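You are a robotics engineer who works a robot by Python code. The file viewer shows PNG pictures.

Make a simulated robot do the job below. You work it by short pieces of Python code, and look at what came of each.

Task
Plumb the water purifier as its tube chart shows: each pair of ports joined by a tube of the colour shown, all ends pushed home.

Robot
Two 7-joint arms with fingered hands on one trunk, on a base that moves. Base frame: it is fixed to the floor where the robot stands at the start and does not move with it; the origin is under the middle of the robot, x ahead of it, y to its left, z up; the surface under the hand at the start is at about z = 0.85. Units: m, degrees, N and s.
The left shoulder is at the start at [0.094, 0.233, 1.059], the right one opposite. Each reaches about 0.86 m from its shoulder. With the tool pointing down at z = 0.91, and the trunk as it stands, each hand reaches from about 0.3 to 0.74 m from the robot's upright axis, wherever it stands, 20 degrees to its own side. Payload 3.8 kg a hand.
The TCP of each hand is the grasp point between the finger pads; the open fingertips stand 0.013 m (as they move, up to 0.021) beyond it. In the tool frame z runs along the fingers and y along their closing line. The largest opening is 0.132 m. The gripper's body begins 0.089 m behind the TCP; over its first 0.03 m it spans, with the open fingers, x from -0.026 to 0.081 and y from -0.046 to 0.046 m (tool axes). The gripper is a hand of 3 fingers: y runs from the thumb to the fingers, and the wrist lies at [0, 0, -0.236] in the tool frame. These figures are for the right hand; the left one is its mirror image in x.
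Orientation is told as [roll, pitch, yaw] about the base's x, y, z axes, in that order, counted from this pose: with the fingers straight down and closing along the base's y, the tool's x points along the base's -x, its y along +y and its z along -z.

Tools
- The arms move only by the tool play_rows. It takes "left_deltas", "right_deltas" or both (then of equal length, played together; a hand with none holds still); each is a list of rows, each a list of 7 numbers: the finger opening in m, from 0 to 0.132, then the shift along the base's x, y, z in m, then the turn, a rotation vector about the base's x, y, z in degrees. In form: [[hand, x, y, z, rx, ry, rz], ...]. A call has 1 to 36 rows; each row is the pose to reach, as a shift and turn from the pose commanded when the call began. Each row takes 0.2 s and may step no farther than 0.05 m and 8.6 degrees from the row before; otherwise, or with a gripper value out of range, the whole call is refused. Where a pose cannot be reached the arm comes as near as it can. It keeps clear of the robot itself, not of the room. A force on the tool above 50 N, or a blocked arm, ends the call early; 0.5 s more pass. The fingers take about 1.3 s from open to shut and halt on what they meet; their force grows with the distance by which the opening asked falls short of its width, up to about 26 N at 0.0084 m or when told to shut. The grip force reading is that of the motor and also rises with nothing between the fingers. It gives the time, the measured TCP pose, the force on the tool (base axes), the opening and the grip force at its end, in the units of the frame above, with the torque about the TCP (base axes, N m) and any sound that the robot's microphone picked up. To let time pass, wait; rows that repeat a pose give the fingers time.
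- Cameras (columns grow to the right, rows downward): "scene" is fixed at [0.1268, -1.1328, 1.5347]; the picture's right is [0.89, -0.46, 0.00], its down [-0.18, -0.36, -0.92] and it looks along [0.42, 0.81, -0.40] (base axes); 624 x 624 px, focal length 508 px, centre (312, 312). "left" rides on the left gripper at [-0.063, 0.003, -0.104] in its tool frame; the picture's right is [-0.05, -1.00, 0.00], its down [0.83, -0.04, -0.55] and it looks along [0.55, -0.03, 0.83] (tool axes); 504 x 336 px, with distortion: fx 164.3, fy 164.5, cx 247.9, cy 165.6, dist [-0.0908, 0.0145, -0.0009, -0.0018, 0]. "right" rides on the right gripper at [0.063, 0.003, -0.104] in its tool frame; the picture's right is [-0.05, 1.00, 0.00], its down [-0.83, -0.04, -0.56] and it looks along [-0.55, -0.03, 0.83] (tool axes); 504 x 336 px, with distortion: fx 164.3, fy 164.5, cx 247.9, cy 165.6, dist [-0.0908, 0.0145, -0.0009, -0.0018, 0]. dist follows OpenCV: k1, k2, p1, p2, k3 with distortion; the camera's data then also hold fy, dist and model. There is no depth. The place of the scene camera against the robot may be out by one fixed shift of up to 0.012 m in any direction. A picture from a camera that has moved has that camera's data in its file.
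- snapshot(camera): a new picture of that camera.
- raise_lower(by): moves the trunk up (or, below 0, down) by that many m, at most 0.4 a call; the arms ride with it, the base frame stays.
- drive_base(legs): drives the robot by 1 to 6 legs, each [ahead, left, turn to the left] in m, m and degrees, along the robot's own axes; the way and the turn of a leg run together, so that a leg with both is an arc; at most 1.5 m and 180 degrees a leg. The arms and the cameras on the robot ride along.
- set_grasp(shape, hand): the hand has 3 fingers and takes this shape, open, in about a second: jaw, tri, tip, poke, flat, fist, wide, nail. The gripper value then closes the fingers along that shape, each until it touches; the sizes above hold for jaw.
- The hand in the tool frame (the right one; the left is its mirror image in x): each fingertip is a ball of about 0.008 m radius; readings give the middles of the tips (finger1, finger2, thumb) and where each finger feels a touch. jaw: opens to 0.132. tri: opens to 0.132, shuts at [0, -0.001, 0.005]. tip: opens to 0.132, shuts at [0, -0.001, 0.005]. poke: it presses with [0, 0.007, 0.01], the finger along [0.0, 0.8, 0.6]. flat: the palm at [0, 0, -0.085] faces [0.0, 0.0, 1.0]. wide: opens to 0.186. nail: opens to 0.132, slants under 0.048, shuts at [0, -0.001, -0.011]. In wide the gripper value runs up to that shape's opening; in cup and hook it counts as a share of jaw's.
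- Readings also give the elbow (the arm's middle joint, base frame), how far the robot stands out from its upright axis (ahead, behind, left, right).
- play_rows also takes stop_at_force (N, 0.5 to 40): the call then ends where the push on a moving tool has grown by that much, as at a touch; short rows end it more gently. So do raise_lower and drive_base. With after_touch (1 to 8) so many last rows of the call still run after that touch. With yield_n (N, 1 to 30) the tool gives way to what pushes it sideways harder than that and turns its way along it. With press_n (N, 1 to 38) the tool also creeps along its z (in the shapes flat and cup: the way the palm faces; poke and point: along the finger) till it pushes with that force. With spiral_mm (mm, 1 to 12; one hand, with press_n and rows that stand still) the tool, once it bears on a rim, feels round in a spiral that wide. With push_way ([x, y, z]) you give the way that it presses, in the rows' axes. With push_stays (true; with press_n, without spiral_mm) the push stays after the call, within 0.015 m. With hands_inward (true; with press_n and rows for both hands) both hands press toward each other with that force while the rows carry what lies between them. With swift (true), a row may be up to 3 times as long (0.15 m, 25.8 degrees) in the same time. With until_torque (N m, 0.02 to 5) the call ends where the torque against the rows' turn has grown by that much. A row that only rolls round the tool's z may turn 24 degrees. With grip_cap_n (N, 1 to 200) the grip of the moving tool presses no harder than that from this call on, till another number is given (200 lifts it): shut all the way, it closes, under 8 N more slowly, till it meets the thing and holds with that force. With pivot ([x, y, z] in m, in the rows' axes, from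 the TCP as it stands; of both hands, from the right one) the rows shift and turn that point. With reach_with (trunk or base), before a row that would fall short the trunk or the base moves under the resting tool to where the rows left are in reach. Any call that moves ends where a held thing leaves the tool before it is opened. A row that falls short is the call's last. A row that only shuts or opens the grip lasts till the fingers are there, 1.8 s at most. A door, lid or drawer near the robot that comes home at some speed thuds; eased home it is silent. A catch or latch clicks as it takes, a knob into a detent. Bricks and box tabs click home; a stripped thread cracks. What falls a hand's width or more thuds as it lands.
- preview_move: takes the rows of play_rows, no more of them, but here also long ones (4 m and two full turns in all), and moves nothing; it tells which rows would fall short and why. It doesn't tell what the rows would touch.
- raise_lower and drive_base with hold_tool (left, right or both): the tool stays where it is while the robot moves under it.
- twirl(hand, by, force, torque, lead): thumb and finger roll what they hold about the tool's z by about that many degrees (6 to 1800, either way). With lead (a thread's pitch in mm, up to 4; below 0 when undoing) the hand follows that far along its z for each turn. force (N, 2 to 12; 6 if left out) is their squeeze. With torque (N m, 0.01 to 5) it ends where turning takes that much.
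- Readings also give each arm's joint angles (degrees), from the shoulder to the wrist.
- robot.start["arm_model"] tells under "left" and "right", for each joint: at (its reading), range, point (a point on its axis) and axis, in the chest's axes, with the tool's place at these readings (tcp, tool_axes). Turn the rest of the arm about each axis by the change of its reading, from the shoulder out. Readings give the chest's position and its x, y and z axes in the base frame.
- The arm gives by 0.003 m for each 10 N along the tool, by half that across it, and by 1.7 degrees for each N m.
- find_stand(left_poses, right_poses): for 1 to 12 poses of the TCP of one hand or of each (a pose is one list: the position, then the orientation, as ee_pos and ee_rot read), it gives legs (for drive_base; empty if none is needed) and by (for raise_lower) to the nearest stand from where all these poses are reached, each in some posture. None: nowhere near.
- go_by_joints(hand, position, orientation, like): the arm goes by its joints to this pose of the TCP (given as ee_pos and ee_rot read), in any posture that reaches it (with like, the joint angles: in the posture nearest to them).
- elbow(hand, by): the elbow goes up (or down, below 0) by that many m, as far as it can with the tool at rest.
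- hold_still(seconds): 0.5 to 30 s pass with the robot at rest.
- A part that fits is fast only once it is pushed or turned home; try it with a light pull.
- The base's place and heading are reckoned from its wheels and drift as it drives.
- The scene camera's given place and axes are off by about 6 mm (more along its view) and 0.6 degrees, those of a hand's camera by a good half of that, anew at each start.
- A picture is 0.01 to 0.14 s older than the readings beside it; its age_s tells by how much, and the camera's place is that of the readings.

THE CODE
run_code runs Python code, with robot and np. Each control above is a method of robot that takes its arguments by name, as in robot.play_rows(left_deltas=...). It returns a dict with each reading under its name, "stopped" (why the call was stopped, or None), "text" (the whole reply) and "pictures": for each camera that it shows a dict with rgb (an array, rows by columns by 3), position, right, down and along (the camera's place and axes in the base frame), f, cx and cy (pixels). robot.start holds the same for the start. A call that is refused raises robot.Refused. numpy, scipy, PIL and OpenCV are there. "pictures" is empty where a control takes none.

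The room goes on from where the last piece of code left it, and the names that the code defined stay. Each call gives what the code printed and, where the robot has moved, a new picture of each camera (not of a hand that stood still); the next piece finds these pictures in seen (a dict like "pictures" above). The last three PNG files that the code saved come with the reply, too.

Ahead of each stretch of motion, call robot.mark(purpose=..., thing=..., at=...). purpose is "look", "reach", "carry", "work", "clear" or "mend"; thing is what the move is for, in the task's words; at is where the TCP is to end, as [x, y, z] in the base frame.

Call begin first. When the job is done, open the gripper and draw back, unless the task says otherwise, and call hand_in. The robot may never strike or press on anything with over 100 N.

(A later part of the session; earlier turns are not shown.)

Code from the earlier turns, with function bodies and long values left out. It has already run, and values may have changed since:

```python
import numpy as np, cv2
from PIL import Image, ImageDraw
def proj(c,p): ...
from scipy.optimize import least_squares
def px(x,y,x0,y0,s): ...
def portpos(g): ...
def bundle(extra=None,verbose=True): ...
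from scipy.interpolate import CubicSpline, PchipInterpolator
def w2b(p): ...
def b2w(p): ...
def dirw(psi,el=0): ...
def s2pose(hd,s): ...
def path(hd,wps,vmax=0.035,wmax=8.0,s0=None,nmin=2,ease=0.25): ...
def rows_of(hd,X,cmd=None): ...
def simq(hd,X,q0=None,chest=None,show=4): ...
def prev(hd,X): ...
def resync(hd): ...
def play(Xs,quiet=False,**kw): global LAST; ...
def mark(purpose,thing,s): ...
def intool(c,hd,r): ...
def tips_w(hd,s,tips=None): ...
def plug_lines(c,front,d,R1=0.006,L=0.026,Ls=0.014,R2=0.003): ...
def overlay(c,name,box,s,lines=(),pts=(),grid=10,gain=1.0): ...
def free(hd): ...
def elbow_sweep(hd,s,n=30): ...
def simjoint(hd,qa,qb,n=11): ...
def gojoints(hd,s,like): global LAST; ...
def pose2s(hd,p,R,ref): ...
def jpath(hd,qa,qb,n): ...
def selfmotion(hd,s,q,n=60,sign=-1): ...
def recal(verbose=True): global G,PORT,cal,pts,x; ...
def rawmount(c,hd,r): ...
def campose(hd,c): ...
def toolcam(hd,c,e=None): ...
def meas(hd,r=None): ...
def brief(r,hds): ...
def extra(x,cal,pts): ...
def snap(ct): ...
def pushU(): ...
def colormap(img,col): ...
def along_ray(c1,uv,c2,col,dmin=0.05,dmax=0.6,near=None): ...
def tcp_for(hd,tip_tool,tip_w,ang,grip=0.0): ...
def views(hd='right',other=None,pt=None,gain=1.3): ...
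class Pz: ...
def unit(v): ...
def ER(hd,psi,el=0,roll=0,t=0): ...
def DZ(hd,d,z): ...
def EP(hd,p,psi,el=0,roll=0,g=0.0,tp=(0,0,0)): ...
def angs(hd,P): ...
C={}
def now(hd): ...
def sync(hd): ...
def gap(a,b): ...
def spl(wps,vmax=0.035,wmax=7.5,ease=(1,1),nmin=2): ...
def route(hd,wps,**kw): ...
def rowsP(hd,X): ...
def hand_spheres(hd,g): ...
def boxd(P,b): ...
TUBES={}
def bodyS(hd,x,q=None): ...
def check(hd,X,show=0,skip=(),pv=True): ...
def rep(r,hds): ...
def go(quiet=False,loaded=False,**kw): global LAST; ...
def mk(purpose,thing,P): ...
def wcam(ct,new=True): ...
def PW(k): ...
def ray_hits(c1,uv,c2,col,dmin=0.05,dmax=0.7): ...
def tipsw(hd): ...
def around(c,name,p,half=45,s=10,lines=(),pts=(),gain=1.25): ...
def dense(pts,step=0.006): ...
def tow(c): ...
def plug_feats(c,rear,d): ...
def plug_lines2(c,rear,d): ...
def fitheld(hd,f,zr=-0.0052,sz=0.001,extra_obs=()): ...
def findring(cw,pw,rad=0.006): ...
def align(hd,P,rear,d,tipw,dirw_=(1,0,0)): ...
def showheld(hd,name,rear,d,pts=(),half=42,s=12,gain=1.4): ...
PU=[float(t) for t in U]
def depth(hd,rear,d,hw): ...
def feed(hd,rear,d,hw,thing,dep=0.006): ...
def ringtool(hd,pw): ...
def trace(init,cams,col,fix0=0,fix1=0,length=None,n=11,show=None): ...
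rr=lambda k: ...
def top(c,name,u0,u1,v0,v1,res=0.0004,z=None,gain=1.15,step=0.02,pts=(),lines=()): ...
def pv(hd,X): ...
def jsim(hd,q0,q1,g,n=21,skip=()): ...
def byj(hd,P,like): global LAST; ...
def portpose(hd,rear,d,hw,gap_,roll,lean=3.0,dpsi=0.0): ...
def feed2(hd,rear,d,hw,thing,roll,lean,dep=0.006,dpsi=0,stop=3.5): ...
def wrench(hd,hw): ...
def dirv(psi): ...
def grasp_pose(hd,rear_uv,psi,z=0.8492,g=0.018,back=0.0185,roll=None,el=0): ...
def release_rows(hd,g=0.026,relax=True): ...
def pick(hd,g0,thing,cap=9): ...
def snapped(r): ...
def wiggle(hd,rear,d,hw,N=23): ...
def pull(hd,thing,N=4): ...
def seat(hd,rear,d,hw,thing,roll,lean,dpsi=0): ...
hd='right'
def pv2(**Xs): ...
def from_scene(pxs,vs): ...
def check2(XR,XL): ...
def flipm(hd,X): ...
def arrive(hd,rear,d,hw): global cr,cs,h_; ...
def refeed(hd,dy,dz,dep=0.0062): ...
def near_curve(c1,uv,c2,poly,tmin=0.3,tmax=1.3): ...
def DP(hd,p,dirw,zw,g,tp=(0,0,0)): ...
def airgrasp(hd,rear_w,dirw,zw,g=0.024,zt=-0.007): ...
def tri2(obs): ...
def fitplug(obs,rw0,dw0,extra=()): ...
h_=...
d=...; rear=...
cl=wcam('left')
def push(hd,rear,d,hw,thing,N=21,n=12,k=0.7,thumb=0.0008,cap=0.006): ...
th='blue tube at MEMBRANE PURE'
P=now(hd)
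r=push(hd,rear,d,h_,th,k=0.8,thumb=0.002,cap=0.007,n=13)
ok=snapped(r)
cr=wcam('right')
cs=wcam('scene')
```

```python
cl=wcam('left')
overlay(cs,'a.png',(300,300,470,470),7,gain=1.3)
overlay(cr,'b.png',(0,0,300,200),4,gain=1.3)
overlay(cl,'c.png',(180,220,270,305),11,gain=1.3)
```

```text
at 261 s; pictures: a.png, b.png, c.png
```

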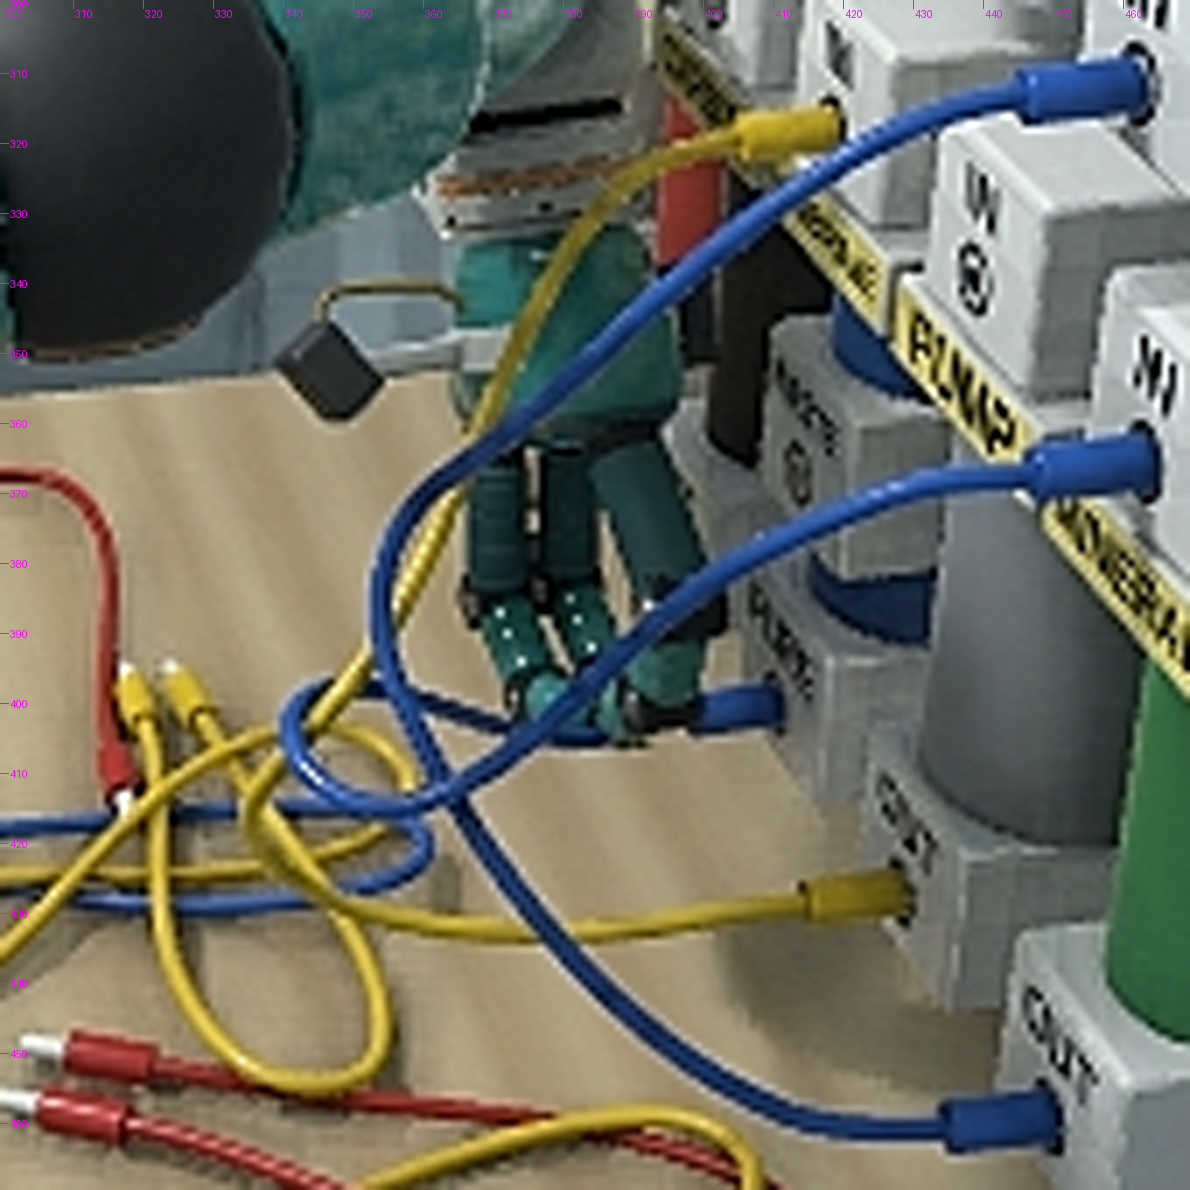

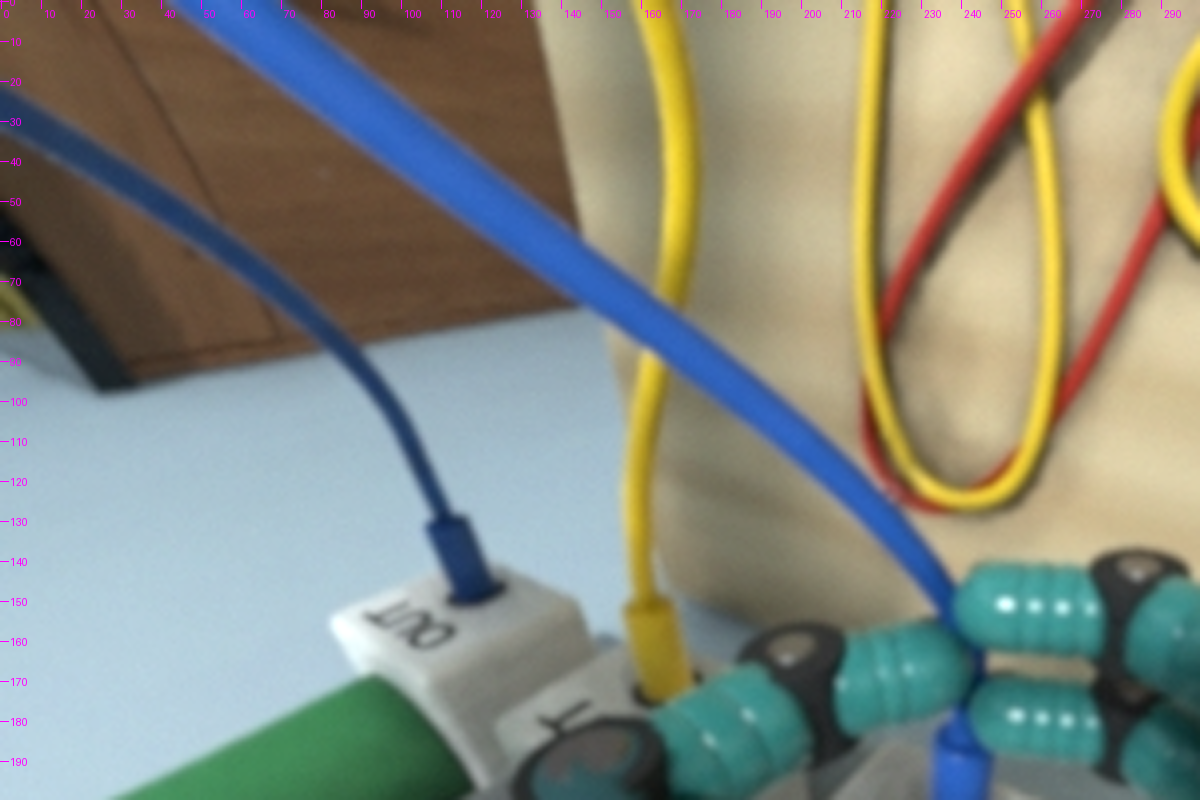

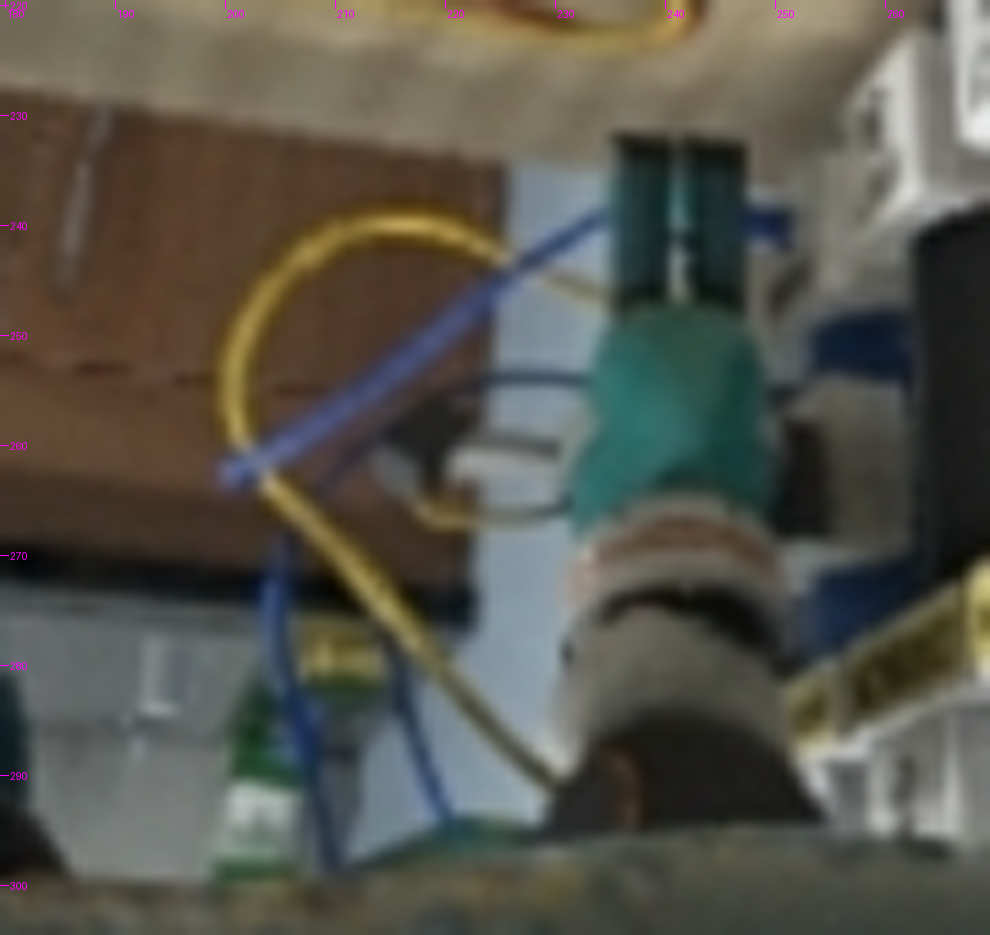

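```python
def fitcurve(init,obs,length=0.412,ends=(True,True),n=12):
    D=dense(init,0.002); P0_=D[np.round(np.linspace(0,len(D)-1,n)).astype(int)]; P0_[-1]=init[-1]; t=np.linspace(0,1,n); tt=np.linspace(0,1,200)
    cur=lambda x:CubicSpline(t,x.reshape(-1,3))(tt)
    def res(x):
        Q=cur(x); Pn=x.reshape(-1,3); o=[]
        for c,pl,sg in obs:
            q=proj(c,Q); q[(Q-c['position'])@c['along']<0.015]=1e4; A=q[:-1]; B=q[1:]-A
            for p in np.array(pl,float):
                s=np.clip(((p-A)*B).sum(1)/((B*B).sum(1)+1e-9),0,1); o.append(np.linalg.norm(A+B*s[:,None]-p,axis=1).min()/sg)
        sg=np.linalg.norm(np.diff(Pn,axis=0),axis=1); o+=list((sg-length/(n-1))/0.002); o+=list((np.diff(Pn,2,axis=0)/0.015).ravel()); o+=list(((Pn-P0_)/0.08).ravel())
        if ends[0]: o+=list((Pn[0]-P0_[0])/0.001)
        if ends[1]: o+=list((Pn[-1]-P0_[-1])/0.001)
        return np.array(o)
    s=least_squares(res,P0_.ravel(),x_scale=0.005,max_nfev=60); print('cost',round(s.cost,1),s.x.reshape(-1,3).round(3).tolist()); return cur(s.x)[::3]
def SR(k): return PW(k)-[0.0255,0,0]
TUBES['Y1']=fitcurve([SR('pump_out'),[0.68,-0.345,0.955],[0.61,-0.32,0.97],[0.61,-0.31,1.02],[0.67,-0.28,1.09],[0.72,-0.265,1.14],SR('mem_in')],
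  [(cs,[(400,429.5),(375,432.5),(352,429),(339,422),(334.5,414),(338,408),(348,397),(358,380),(370,356),(380,335),(390,324)],1),(cr,[(160,140),(159,120),(165,80),(170,45),(167,15)],2),(cl,[(230,245),(216,239.5),(206,243.5),(200.5,254),(204,264),(215,277),(228,290)],1)])
TUBES['B3']=fitcurve([SR('pure'),[0.68,-0.285,0.99],[0.61,-0.33,1.03],[0.62,-0.40,1.06],[0.68,-0.44,1.12],SR('min_in')],
  [(cs,[(375,403),(360,399.5),(347,397.5),(340,403),(343,410),(355,415),(366,411),(385,395),(405,378),(430,368.5)],1),(cr,[(235,145),(210,113),(170,83),(120,50),(60,5)],2),(cl,[(233,240),(222,247),(210,256.5),(200.5,262.5),(216,283),(220,293)],1.5)])
TUBES['B1']=fitcurve([SR('min_out'),[0.68,-0.42,0.985],[0.625,-0.39,1.07],[0.67,-0.40,1.16],[0.72,-0.412,1.215],SR('uv_in')],
  [(cs,[(415,460),(395,448),(375,428),(360,405),(353,388),(358,372),(380,354),(405,333),(430,316)],1),(cr,[(108,125),(95,98),(70,73),(35,48),(3,28)],2),(cl,[(228,254),(210,264),(204.5,274),(206.5,286),(210,298)],1.5)])
for nm,rr,ps in [('Y2a',(0.570,-0.359),179),('Y2b',(0.566,-0.338),-162),('R1a',(0.588,-0.281),145),('R1b',(0.603,-0.25),157)]:
    g=grasp_pose('right',rr,ps); S_,r_=bodyS('right',g); print(nm,{k:(round(float((np.linalg.norm(S_[:,None]-t[None],axis=2).min(1)-r_-0.003).min()),3),int((np.linalg.norm(S_[:,None]-t[None],axis=2).min(1)-r_).argmin())) for k,t in TUBES.items()})
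```

```text
cost 8.5 [[0.753, -0.354, 0.968], [0.716, -0.346, 0.965], [0.681, -0.336, 0.958], [0.645, -0.325, 0.96], [0.615, -0.328, 0.983], [0.605, -0.341, 1.017], [0.625, -0.346, 1.048], [0.648, -0.332, 1.075], [0.67, -0.312, 1.098], [0.69, -0.29, 1.122], [0.717, -0.271, 1.141], [0.753, -0.263, 1.149]]
cost 8.4 [[0.753, -0.263, 0.968], [0.715, -0.267, 0.972], [0.686, -0.283, 0.988], [0.662, -0.303, 1.01], [0.634, -0.321, 1.029], [0.611, -0.349, 1.037], [0.619, -0.385, 1.04], [0.645, -0.404, 1.059], [0.671, -0.407, 1.086], [0.695, -0.413, 1.115], [0.722, -0.426, 1.137], [0.753, -0.444, 1.149]]
cost 5.1 [[0.753, -0.444, 0.968], [0.717, -0.435, 0.972], [0.688, -0.418, 0.988], [0.664, -0.399, 1.01], [0.647, -0.377, 1.035], [0.631, -0.36, 1.064], [0.636, -0.359, 1.101], [0.654, -0.372, 1.131], [0.674, -0.386, 1.159], [0.696, -0.396, 1.187], [0.722, -0.404, 1.213], [0.753, -0.418, 1.228]]
Y2a {'B1': (-0.0, 36), 'Y1': (-0.015, 34), 'B3': (-0.011, 35)}
Y2b {'B1': (0.017, 36), 'Y1': (-0.01, 33), 'B3': (0.002, 34)}
R1a {'B1': (0.033, 36), 'Y1': (-0.015, 37), 'B3': (0.008, 34)}
R1b {'B1': (0.065, 36), 'Y1': (0.024, 32), 'B3': (0.001, 37)}
at 261 s; pictures: none, as the robot has not moved
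```

```python
th='yellow tube (PUMP IN - CARBON OUT), first end'
hv=grasp_pose(hd,(0.570,-0.3595),-178,z=0.872,g=0.016).mv([-0.006,-0.002,0])
R_=release_rows(hd); o=R_[-1]; b=o.mv([-0.003,0,0],t=[0,0,-0.028])
w1=EP(hd,[0.655,-0.215,0.995],-10,0,-20,0.024); w2=EP(hd,[0.545,-0.24,0.97],-70,0,-5,0.022); w3=EP(hd,[0.51,-0.335,0.905],-145,0,0,0.018); w4=EP(hd,[0.535,-0.365,0.878],-172,0,2,0.016)
X=R_+spl([o,b,w1,w2,w3,w4,hv]); g0=grasp_pose(hd,(0.570,-0.3595),-178)
hw=PW('pump_in'); pe=portpose(hd,rear,d,hw,0.02,-30,5)
k1=EP(hd,[0.53,-0.37,0.875],-170,0,0,0); k2=EP(hd,[0.50,-0.385,0.96],-130,0,0,0); k3=EP(hd,[0.505,-0.37,1.11],-80,0,0,0); k4=EP(hd,[0.54,-0.34,1.25],-35,0,-8,0); k5=EP(hd,[0.635,-0.315,1.225],0,2,-24,0)
Y=spl([hv,g0])+spl([g0,k1,k2,k3,k4,k5,pe])+[portpose(hd,rear,d,hw,-0.0154,-30,5)]
ok=check(hd,X+Y,show=6); flipm(hd,X+Y)
if ok and check(hd,X):
    mk('reach',th,g0); r=go(right=X)
    cr=wcam('right'); f=top(cr,'a.png',0.51,0.67,-0.43,-0.26,0.00016,step=0.01,pts=tipsw('right')+[now(hd).p])
```

```text
0 [108, 30, -94, 70, 90, -98, -37] 0.0
   6 [117, 34, -96, 85, 109, -93, -4] 0.0
   12 [112, 50, -91, 112, 109, -80, 50] 0.0
   18 [105, 61, -90, 127, 99, -74, 97] 0.0
   24 [95, 71, -90, 135, 87, -73, 139] 0.0
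   30 [85, 68, -83, 119, 84, -76, 158] 0.0001
   36 [81, 78, -77, 135, 85, -77, 144] 0.0001
   42 [95, 86, -72, 138, 104, -84, 96] 0.0
   48 [118, 82, -70, 123, 124, -100, 50] 0.0
   54 [140, 64, -90, 96, 129, -112, -3] 0.0
   60 [135, 48, -105, 84, 108, -104, -44] 0.0
   63 [129, 45, -106, 74, 102, -101, -52] 0.0
right rows 64 margin 3 ikerr 0.0001 q end [129, 45, -106, 74, 102, -101, -52] {'table': (0.001, 32, 18), 'unit': (0.007, 2, 39), 'uv': (0.006, 63, 39), 'B1': (0.0, 32, 36), 'Y1': (-0.015, 32, 34), 'B3': (-0.012, 31, 34)}
   every row is in reach
flip margin 25 at 43
right rows 31 margin 9 ikerr 0.0001 q end [85, 68, -83, 119, 84, -76, 158] {'table': (0.024, 30, 18), 'unit': (0.007, 2, 39), 'uv': (0.019, 2, 36), 'B1': (0.01, 30, 36), 'Y1': (-0.008, 30, 33), 'B3': (-0.006, 30, 34)}
   every row is in reach
right t 269.3 p [ 0.5798 -0.3612  0.8708] ang [-178.    -0.3    1.9] err [-2.7 -0.3 -1.2] F [-1.   0.2  0.3] Fm  w 0.0171 gf 0.2 q [93, 69, -93, 120, 86, -70, 159]
at 269 s; pictures: scene, right, a.png
```

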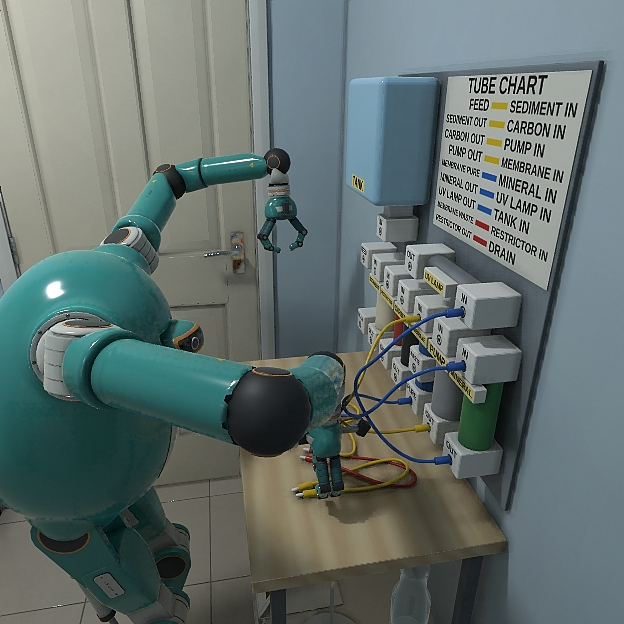

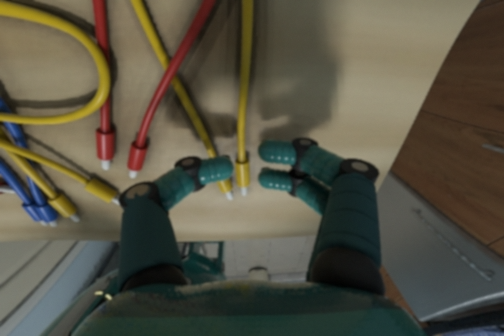

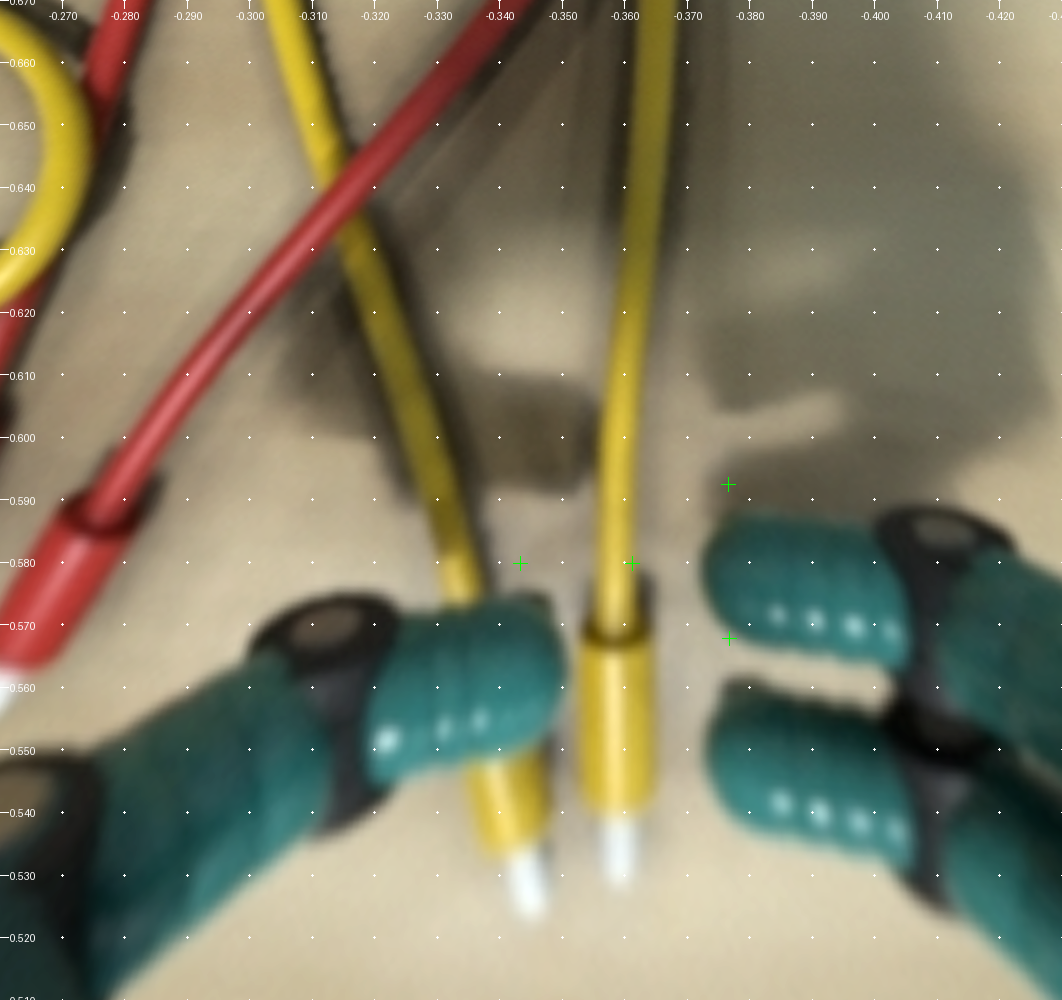

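```python
g0=grasp_pose(hd,(0.569,-0.3585),180,g=0.013).mv([0,-0.0025,0])
r=pick(hd,g0,th)
```

```text
right t 270.6 p [ 0.5878 -0.3626  0.8502] ang [-179.7   -0.2    1.6] err [ 0.3 -1.6  1. ] F [-1.2 -1.1  1.7] Fm  w 0.0122 gf 0.0 q [91, 67, -94, 117, 84, -69, 160]
right t 272.4 p [ 0.5877 -0.3622  0.8499] ang [-179.7   -0.2    1.6] err [ 0.2 -1.2  0.7] F [-1.2 -0.3  2.1] Fm [-0.6 -0.2  2.2] w 0.0 gf 8.8 q [91, 67, -94, 117, 84, -69, 160]
   tips [[0.0122, 0.0045, -0.0097], [-0.0126, 0.0051, -0.0103], [-0.0002, -0.013, -0.011]] touch None
at 273 s; pictures: scene, right, a.png
```

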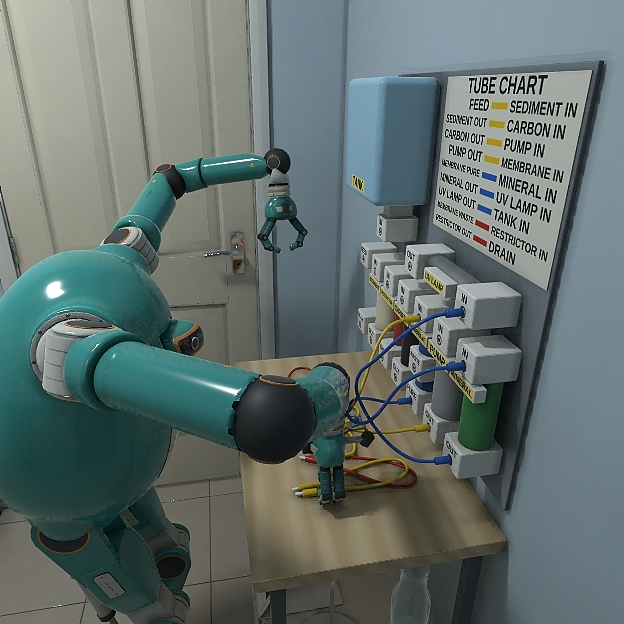

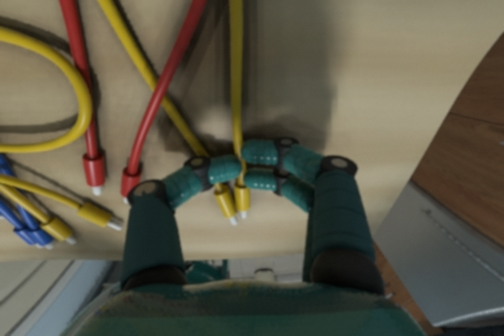

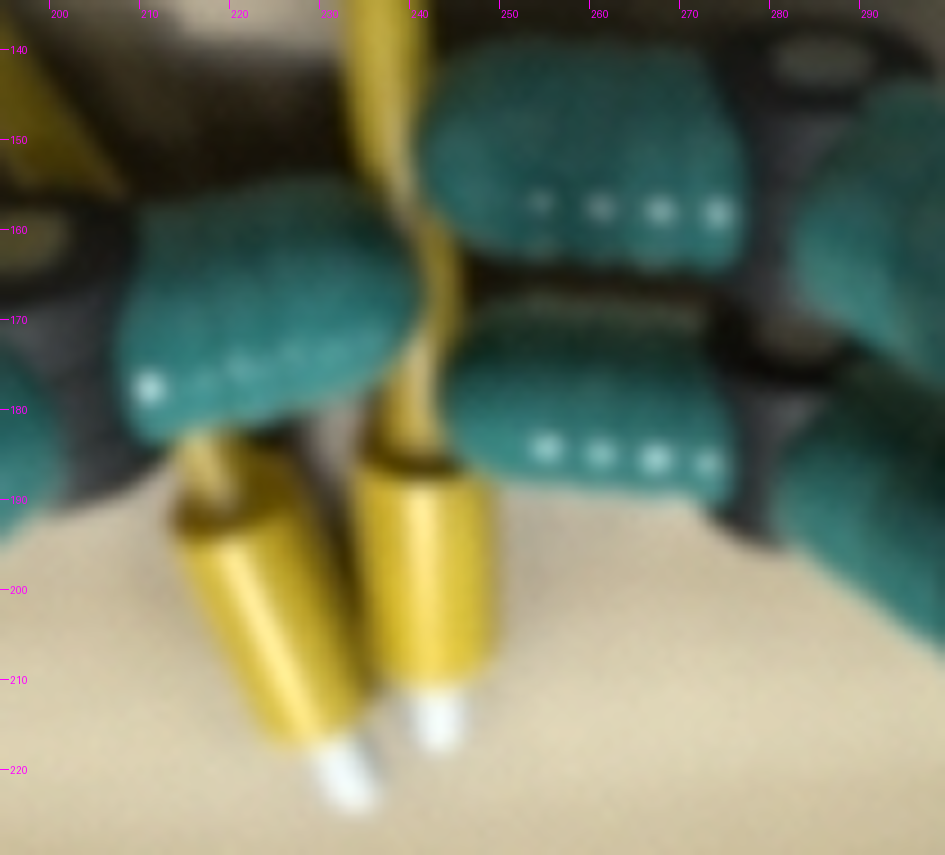

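```python
a=C[hd]; L_=[a.mv([-0.001*i*i,0,z]) for i,z in enumerate((0.004,0.012,0.02))]
k1=EP(hd,[0.535,-0.372,0.885],-168,0,0,0); k2=EP(hd,[0.505,-0.39,0.97],-130,0,0,0); k3=EP(hd,[0.505,-0.385,1.12],-85,0,0,0)
X=L_+spl([L_[-1],k1,k2,k3],vmax=0.028,ease=(0,1))
if check(hd,X):
    mk('carry',th,pe); r=go(right=X)
    cs=wcam('scene'); overlay(cs,'a.png',(230,340,450,560),5,gain=1.2)
    cr=wcam('right'); Image.fromarray(cr['rgb']).resize((1260,840),Image.BICUBIC).save('b.png')
```

```text
right rows 17 margin 6 ikerr 0.0001 q end [114, 88, -71, 128, 121, -96, 63] {'table': (0.006, 0, 18), 'B1': (0.002, 0, 36), 'Y1': (-0.01, 0, 34), 'B3': (-0.012, 1, 34)}
   every row is in reach
right t 276.5 p [ 0.5046 -0.3845  1.1193] ang [-85.2   0.2   0.5] err [-0.4  0.5 -0.7] F [ 0.3 -0.2 -0.5] Fm  w 0.0 gf 8.8 q [116, 88, -73, 129, 120, -95, 62]
   tips [[0.0122, 0.0045, -0.0097], [-0.0118, 0.0049, -0.011], [0.0006, -0.0112, -0.0109]] touch None
at 279 s; pictures: scene, right, a.png, b.png
```

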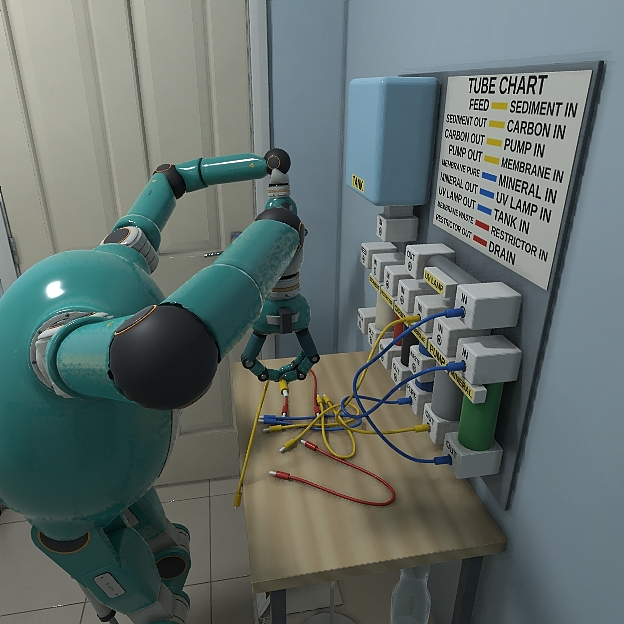

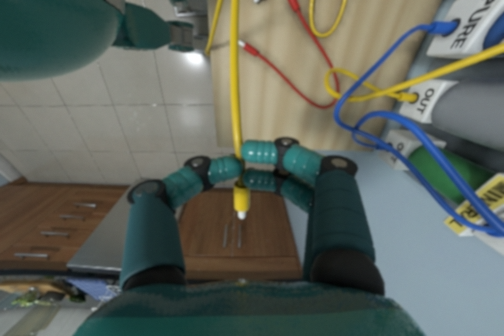

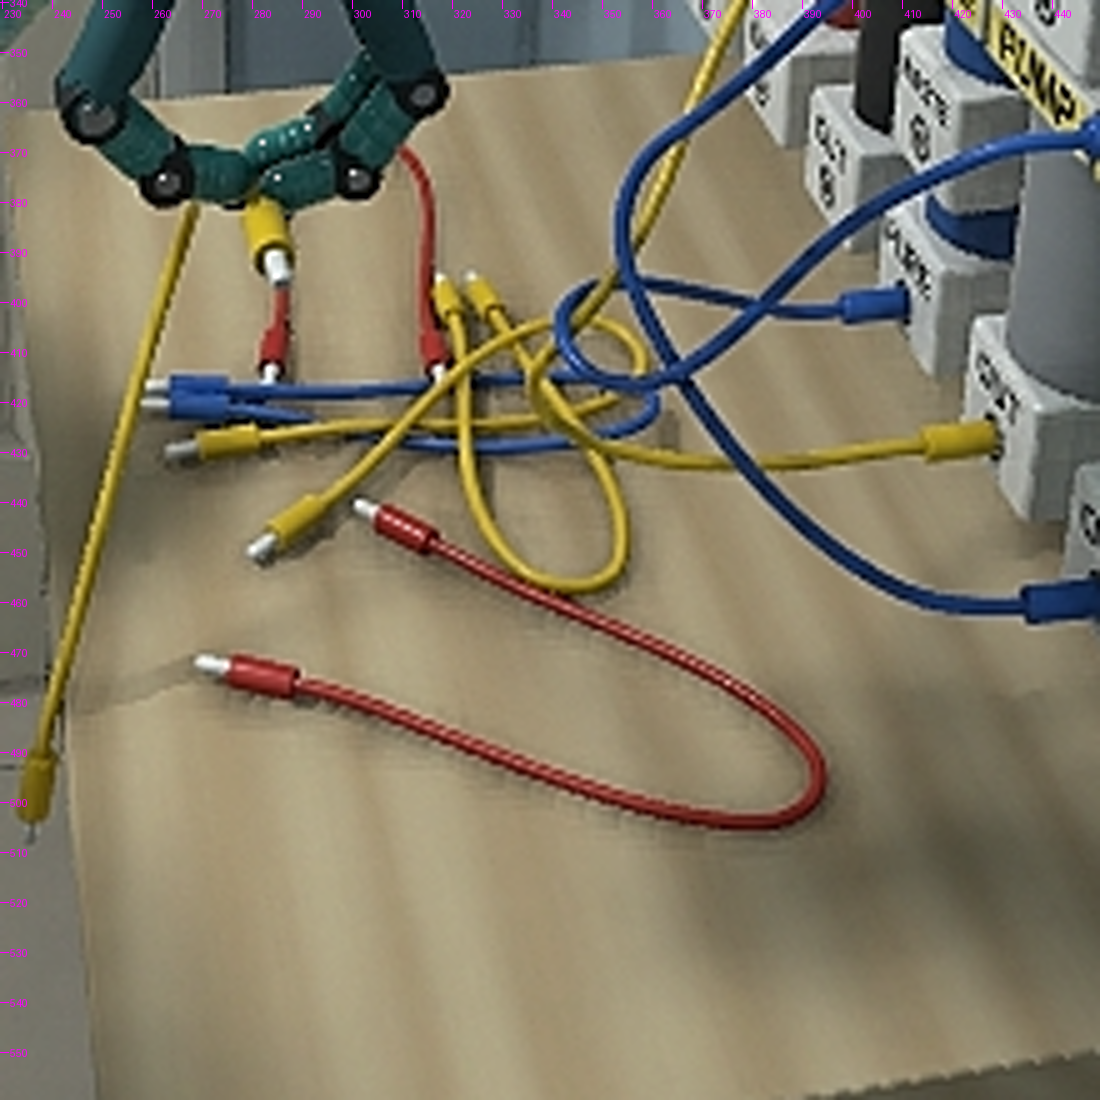

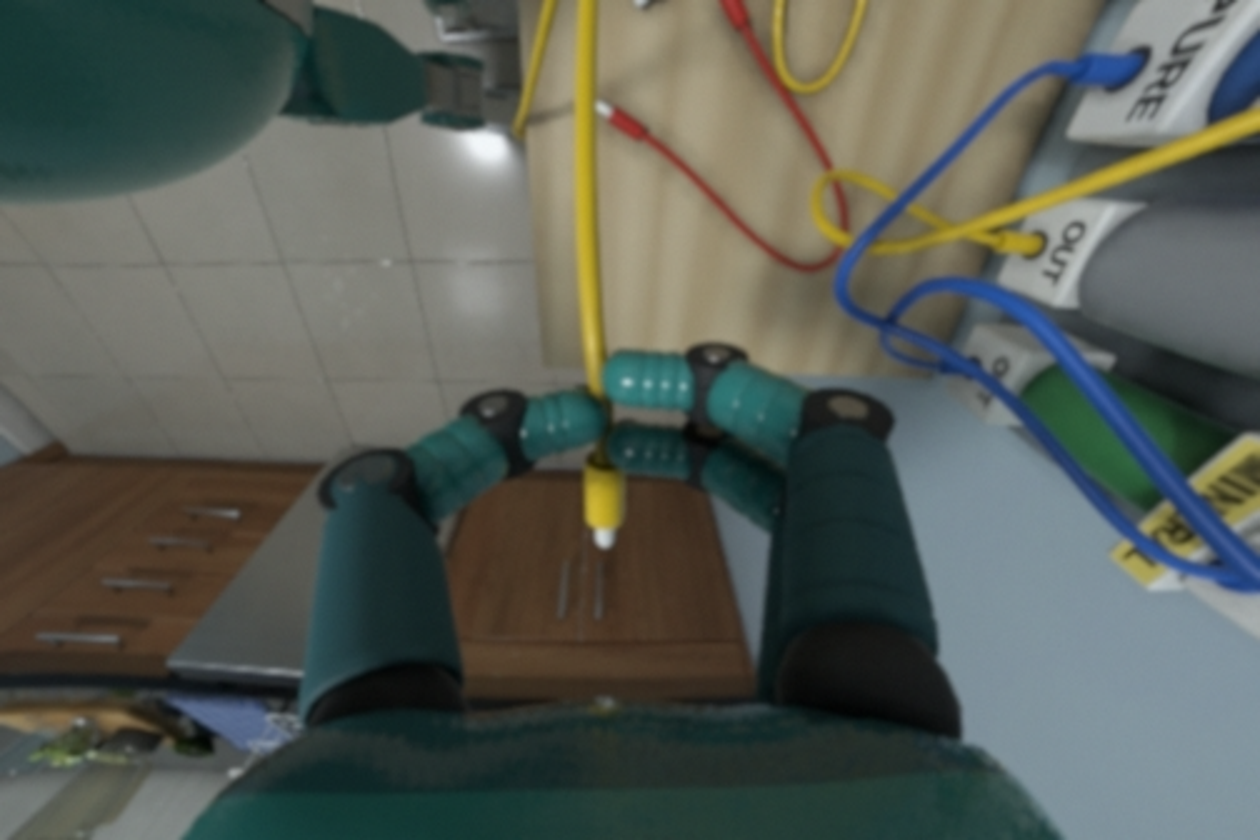

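```python
overlay(cr,'c.png',(215,160,270,225),14,gain=1.2)
rear,d=fitheld(hd,[(241.3,187.3),(241.3,211.5),(241.2,219.0)],zr=-0.0066)
pe=portpose(hd,rear,d,hw,0.02,-30,5)
k4=EP(hd,[0.535,-0.35,1.255],-42,0,-6,0); k5=EP(hd,[0.63,-0.315,1.24],-5,2,-22,0); k6=pe.mv([-0.02,0.016,0.03])
X=route(hd,[k4,k5,k6,pe],vmax=0.03)
if check(hd,X):
    r=go(right=X); h_=arrive(hd,rear,d,hw)
```

```text
held: rear [-17.5  -3.8  -6.7] yaw,pitch [-4.3 -2. ] tip [-58.2  -6.8  -8.1] res [ 0.   0.2 -0.1 -0.5  0.1  0.3 -0.1 -0.2]
right rows 18 margin 3 ikerr 0.0 q end [132, 48, -106, 84, 104, -101, -43] {'B1': (0.006, 17, 24), 'Y1': (0.007, 17, 15)}
   every row is in reach
right t 283.0 p [ 0.701  -0.3579  1.1366] ang [  6.1   2.2 -30. ] err [0.1 0.2 0.3] F [ 0.4 -0.1 -0.5] Fm  w 0.0 gf 8.9 q [135, 47, -112, 84, 108, -97, -44]
   tips [[0.0122, 0.0045, -0.0097], [-0.0118, 0.0049, -0.011], [0.0006, -0.0112, -0.0109]] touch None
ring [0.  0.  0.6] 0.38
at 283 s; pictures: scene, right, c.png, a.png, b.png
```

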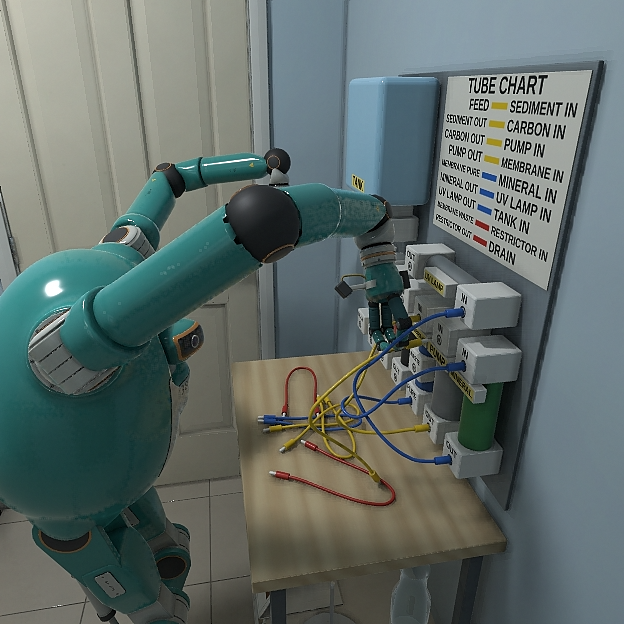

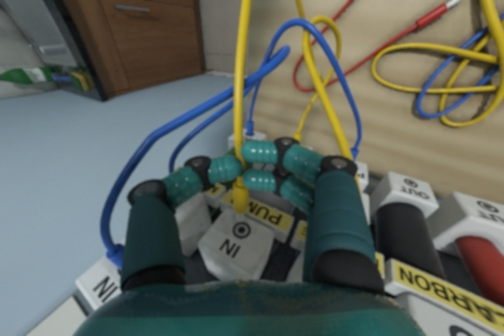

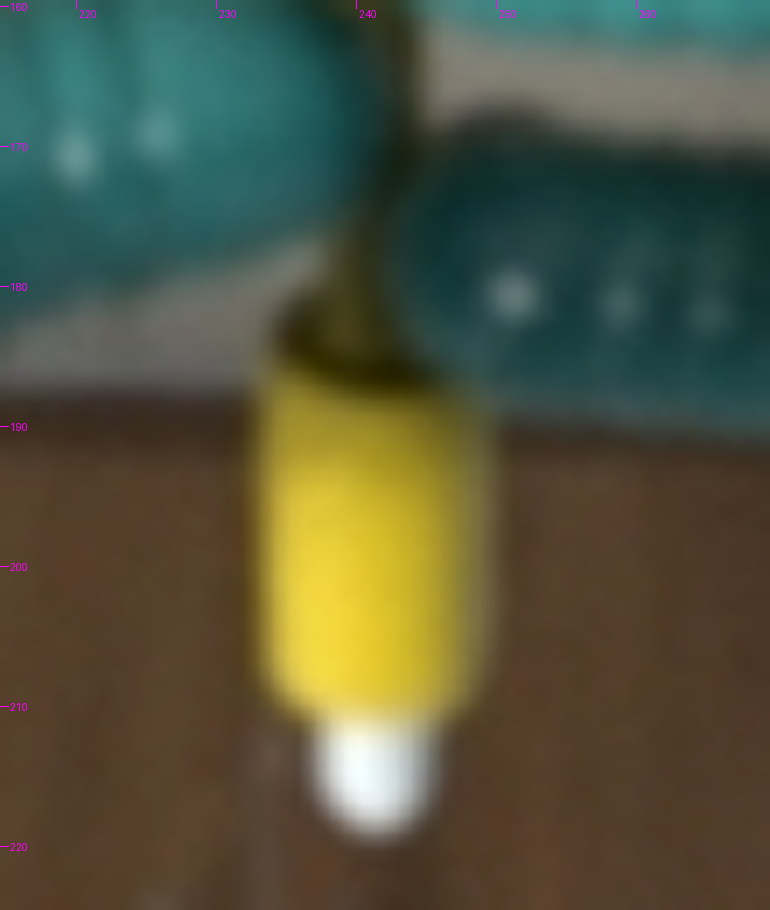

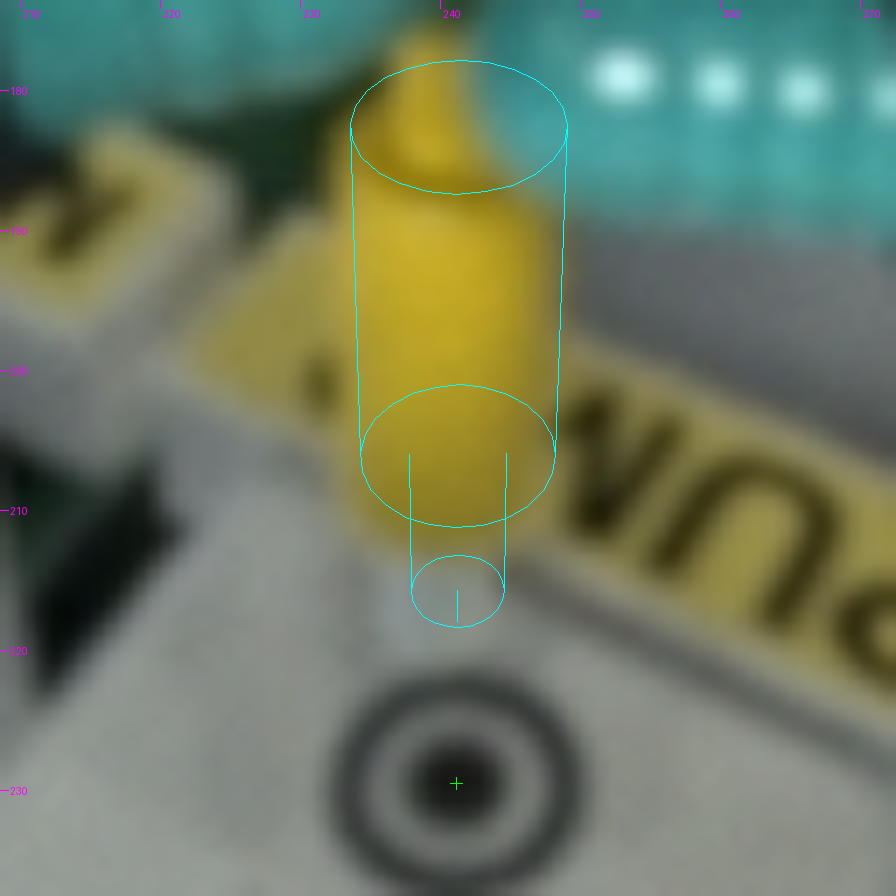

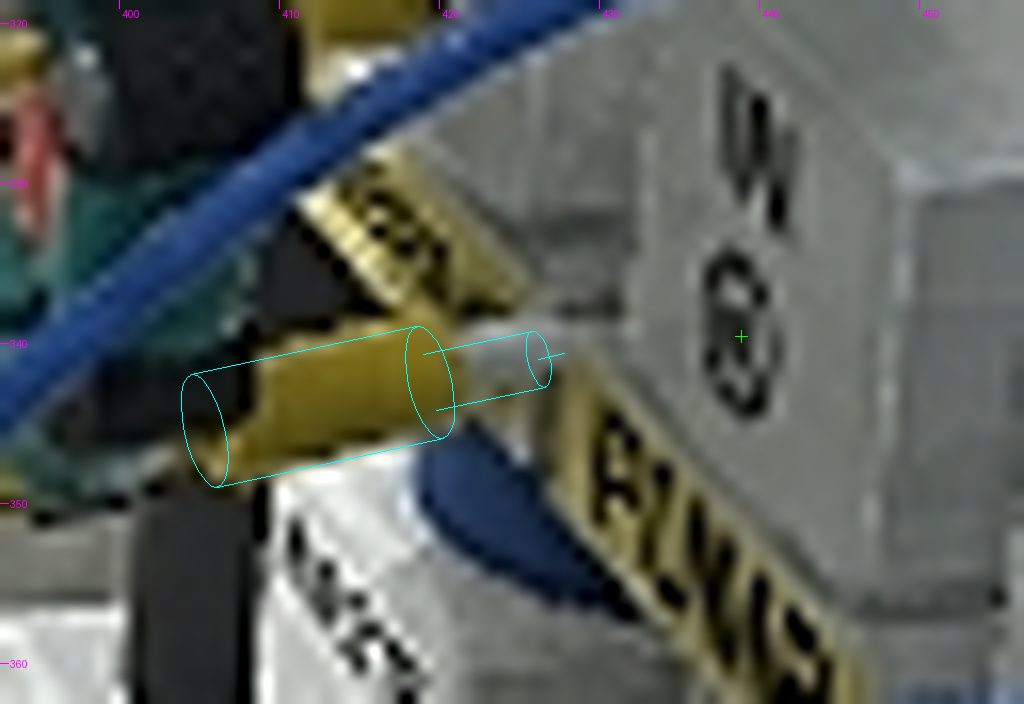

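```python
cl=wcam('left'); cr=wcam('right',False)
overlay(cs,'a.png',(290,330,430,510),6,gain=1.3)
overlay(cl,'b.png',(165,185,275,305),9,gain=1.2)
overlay(cr,'c.png',(220,0,440,170),5,gain=1.2)
```

```text
at 283 s; pictures: a.png, b.png, c.png
```

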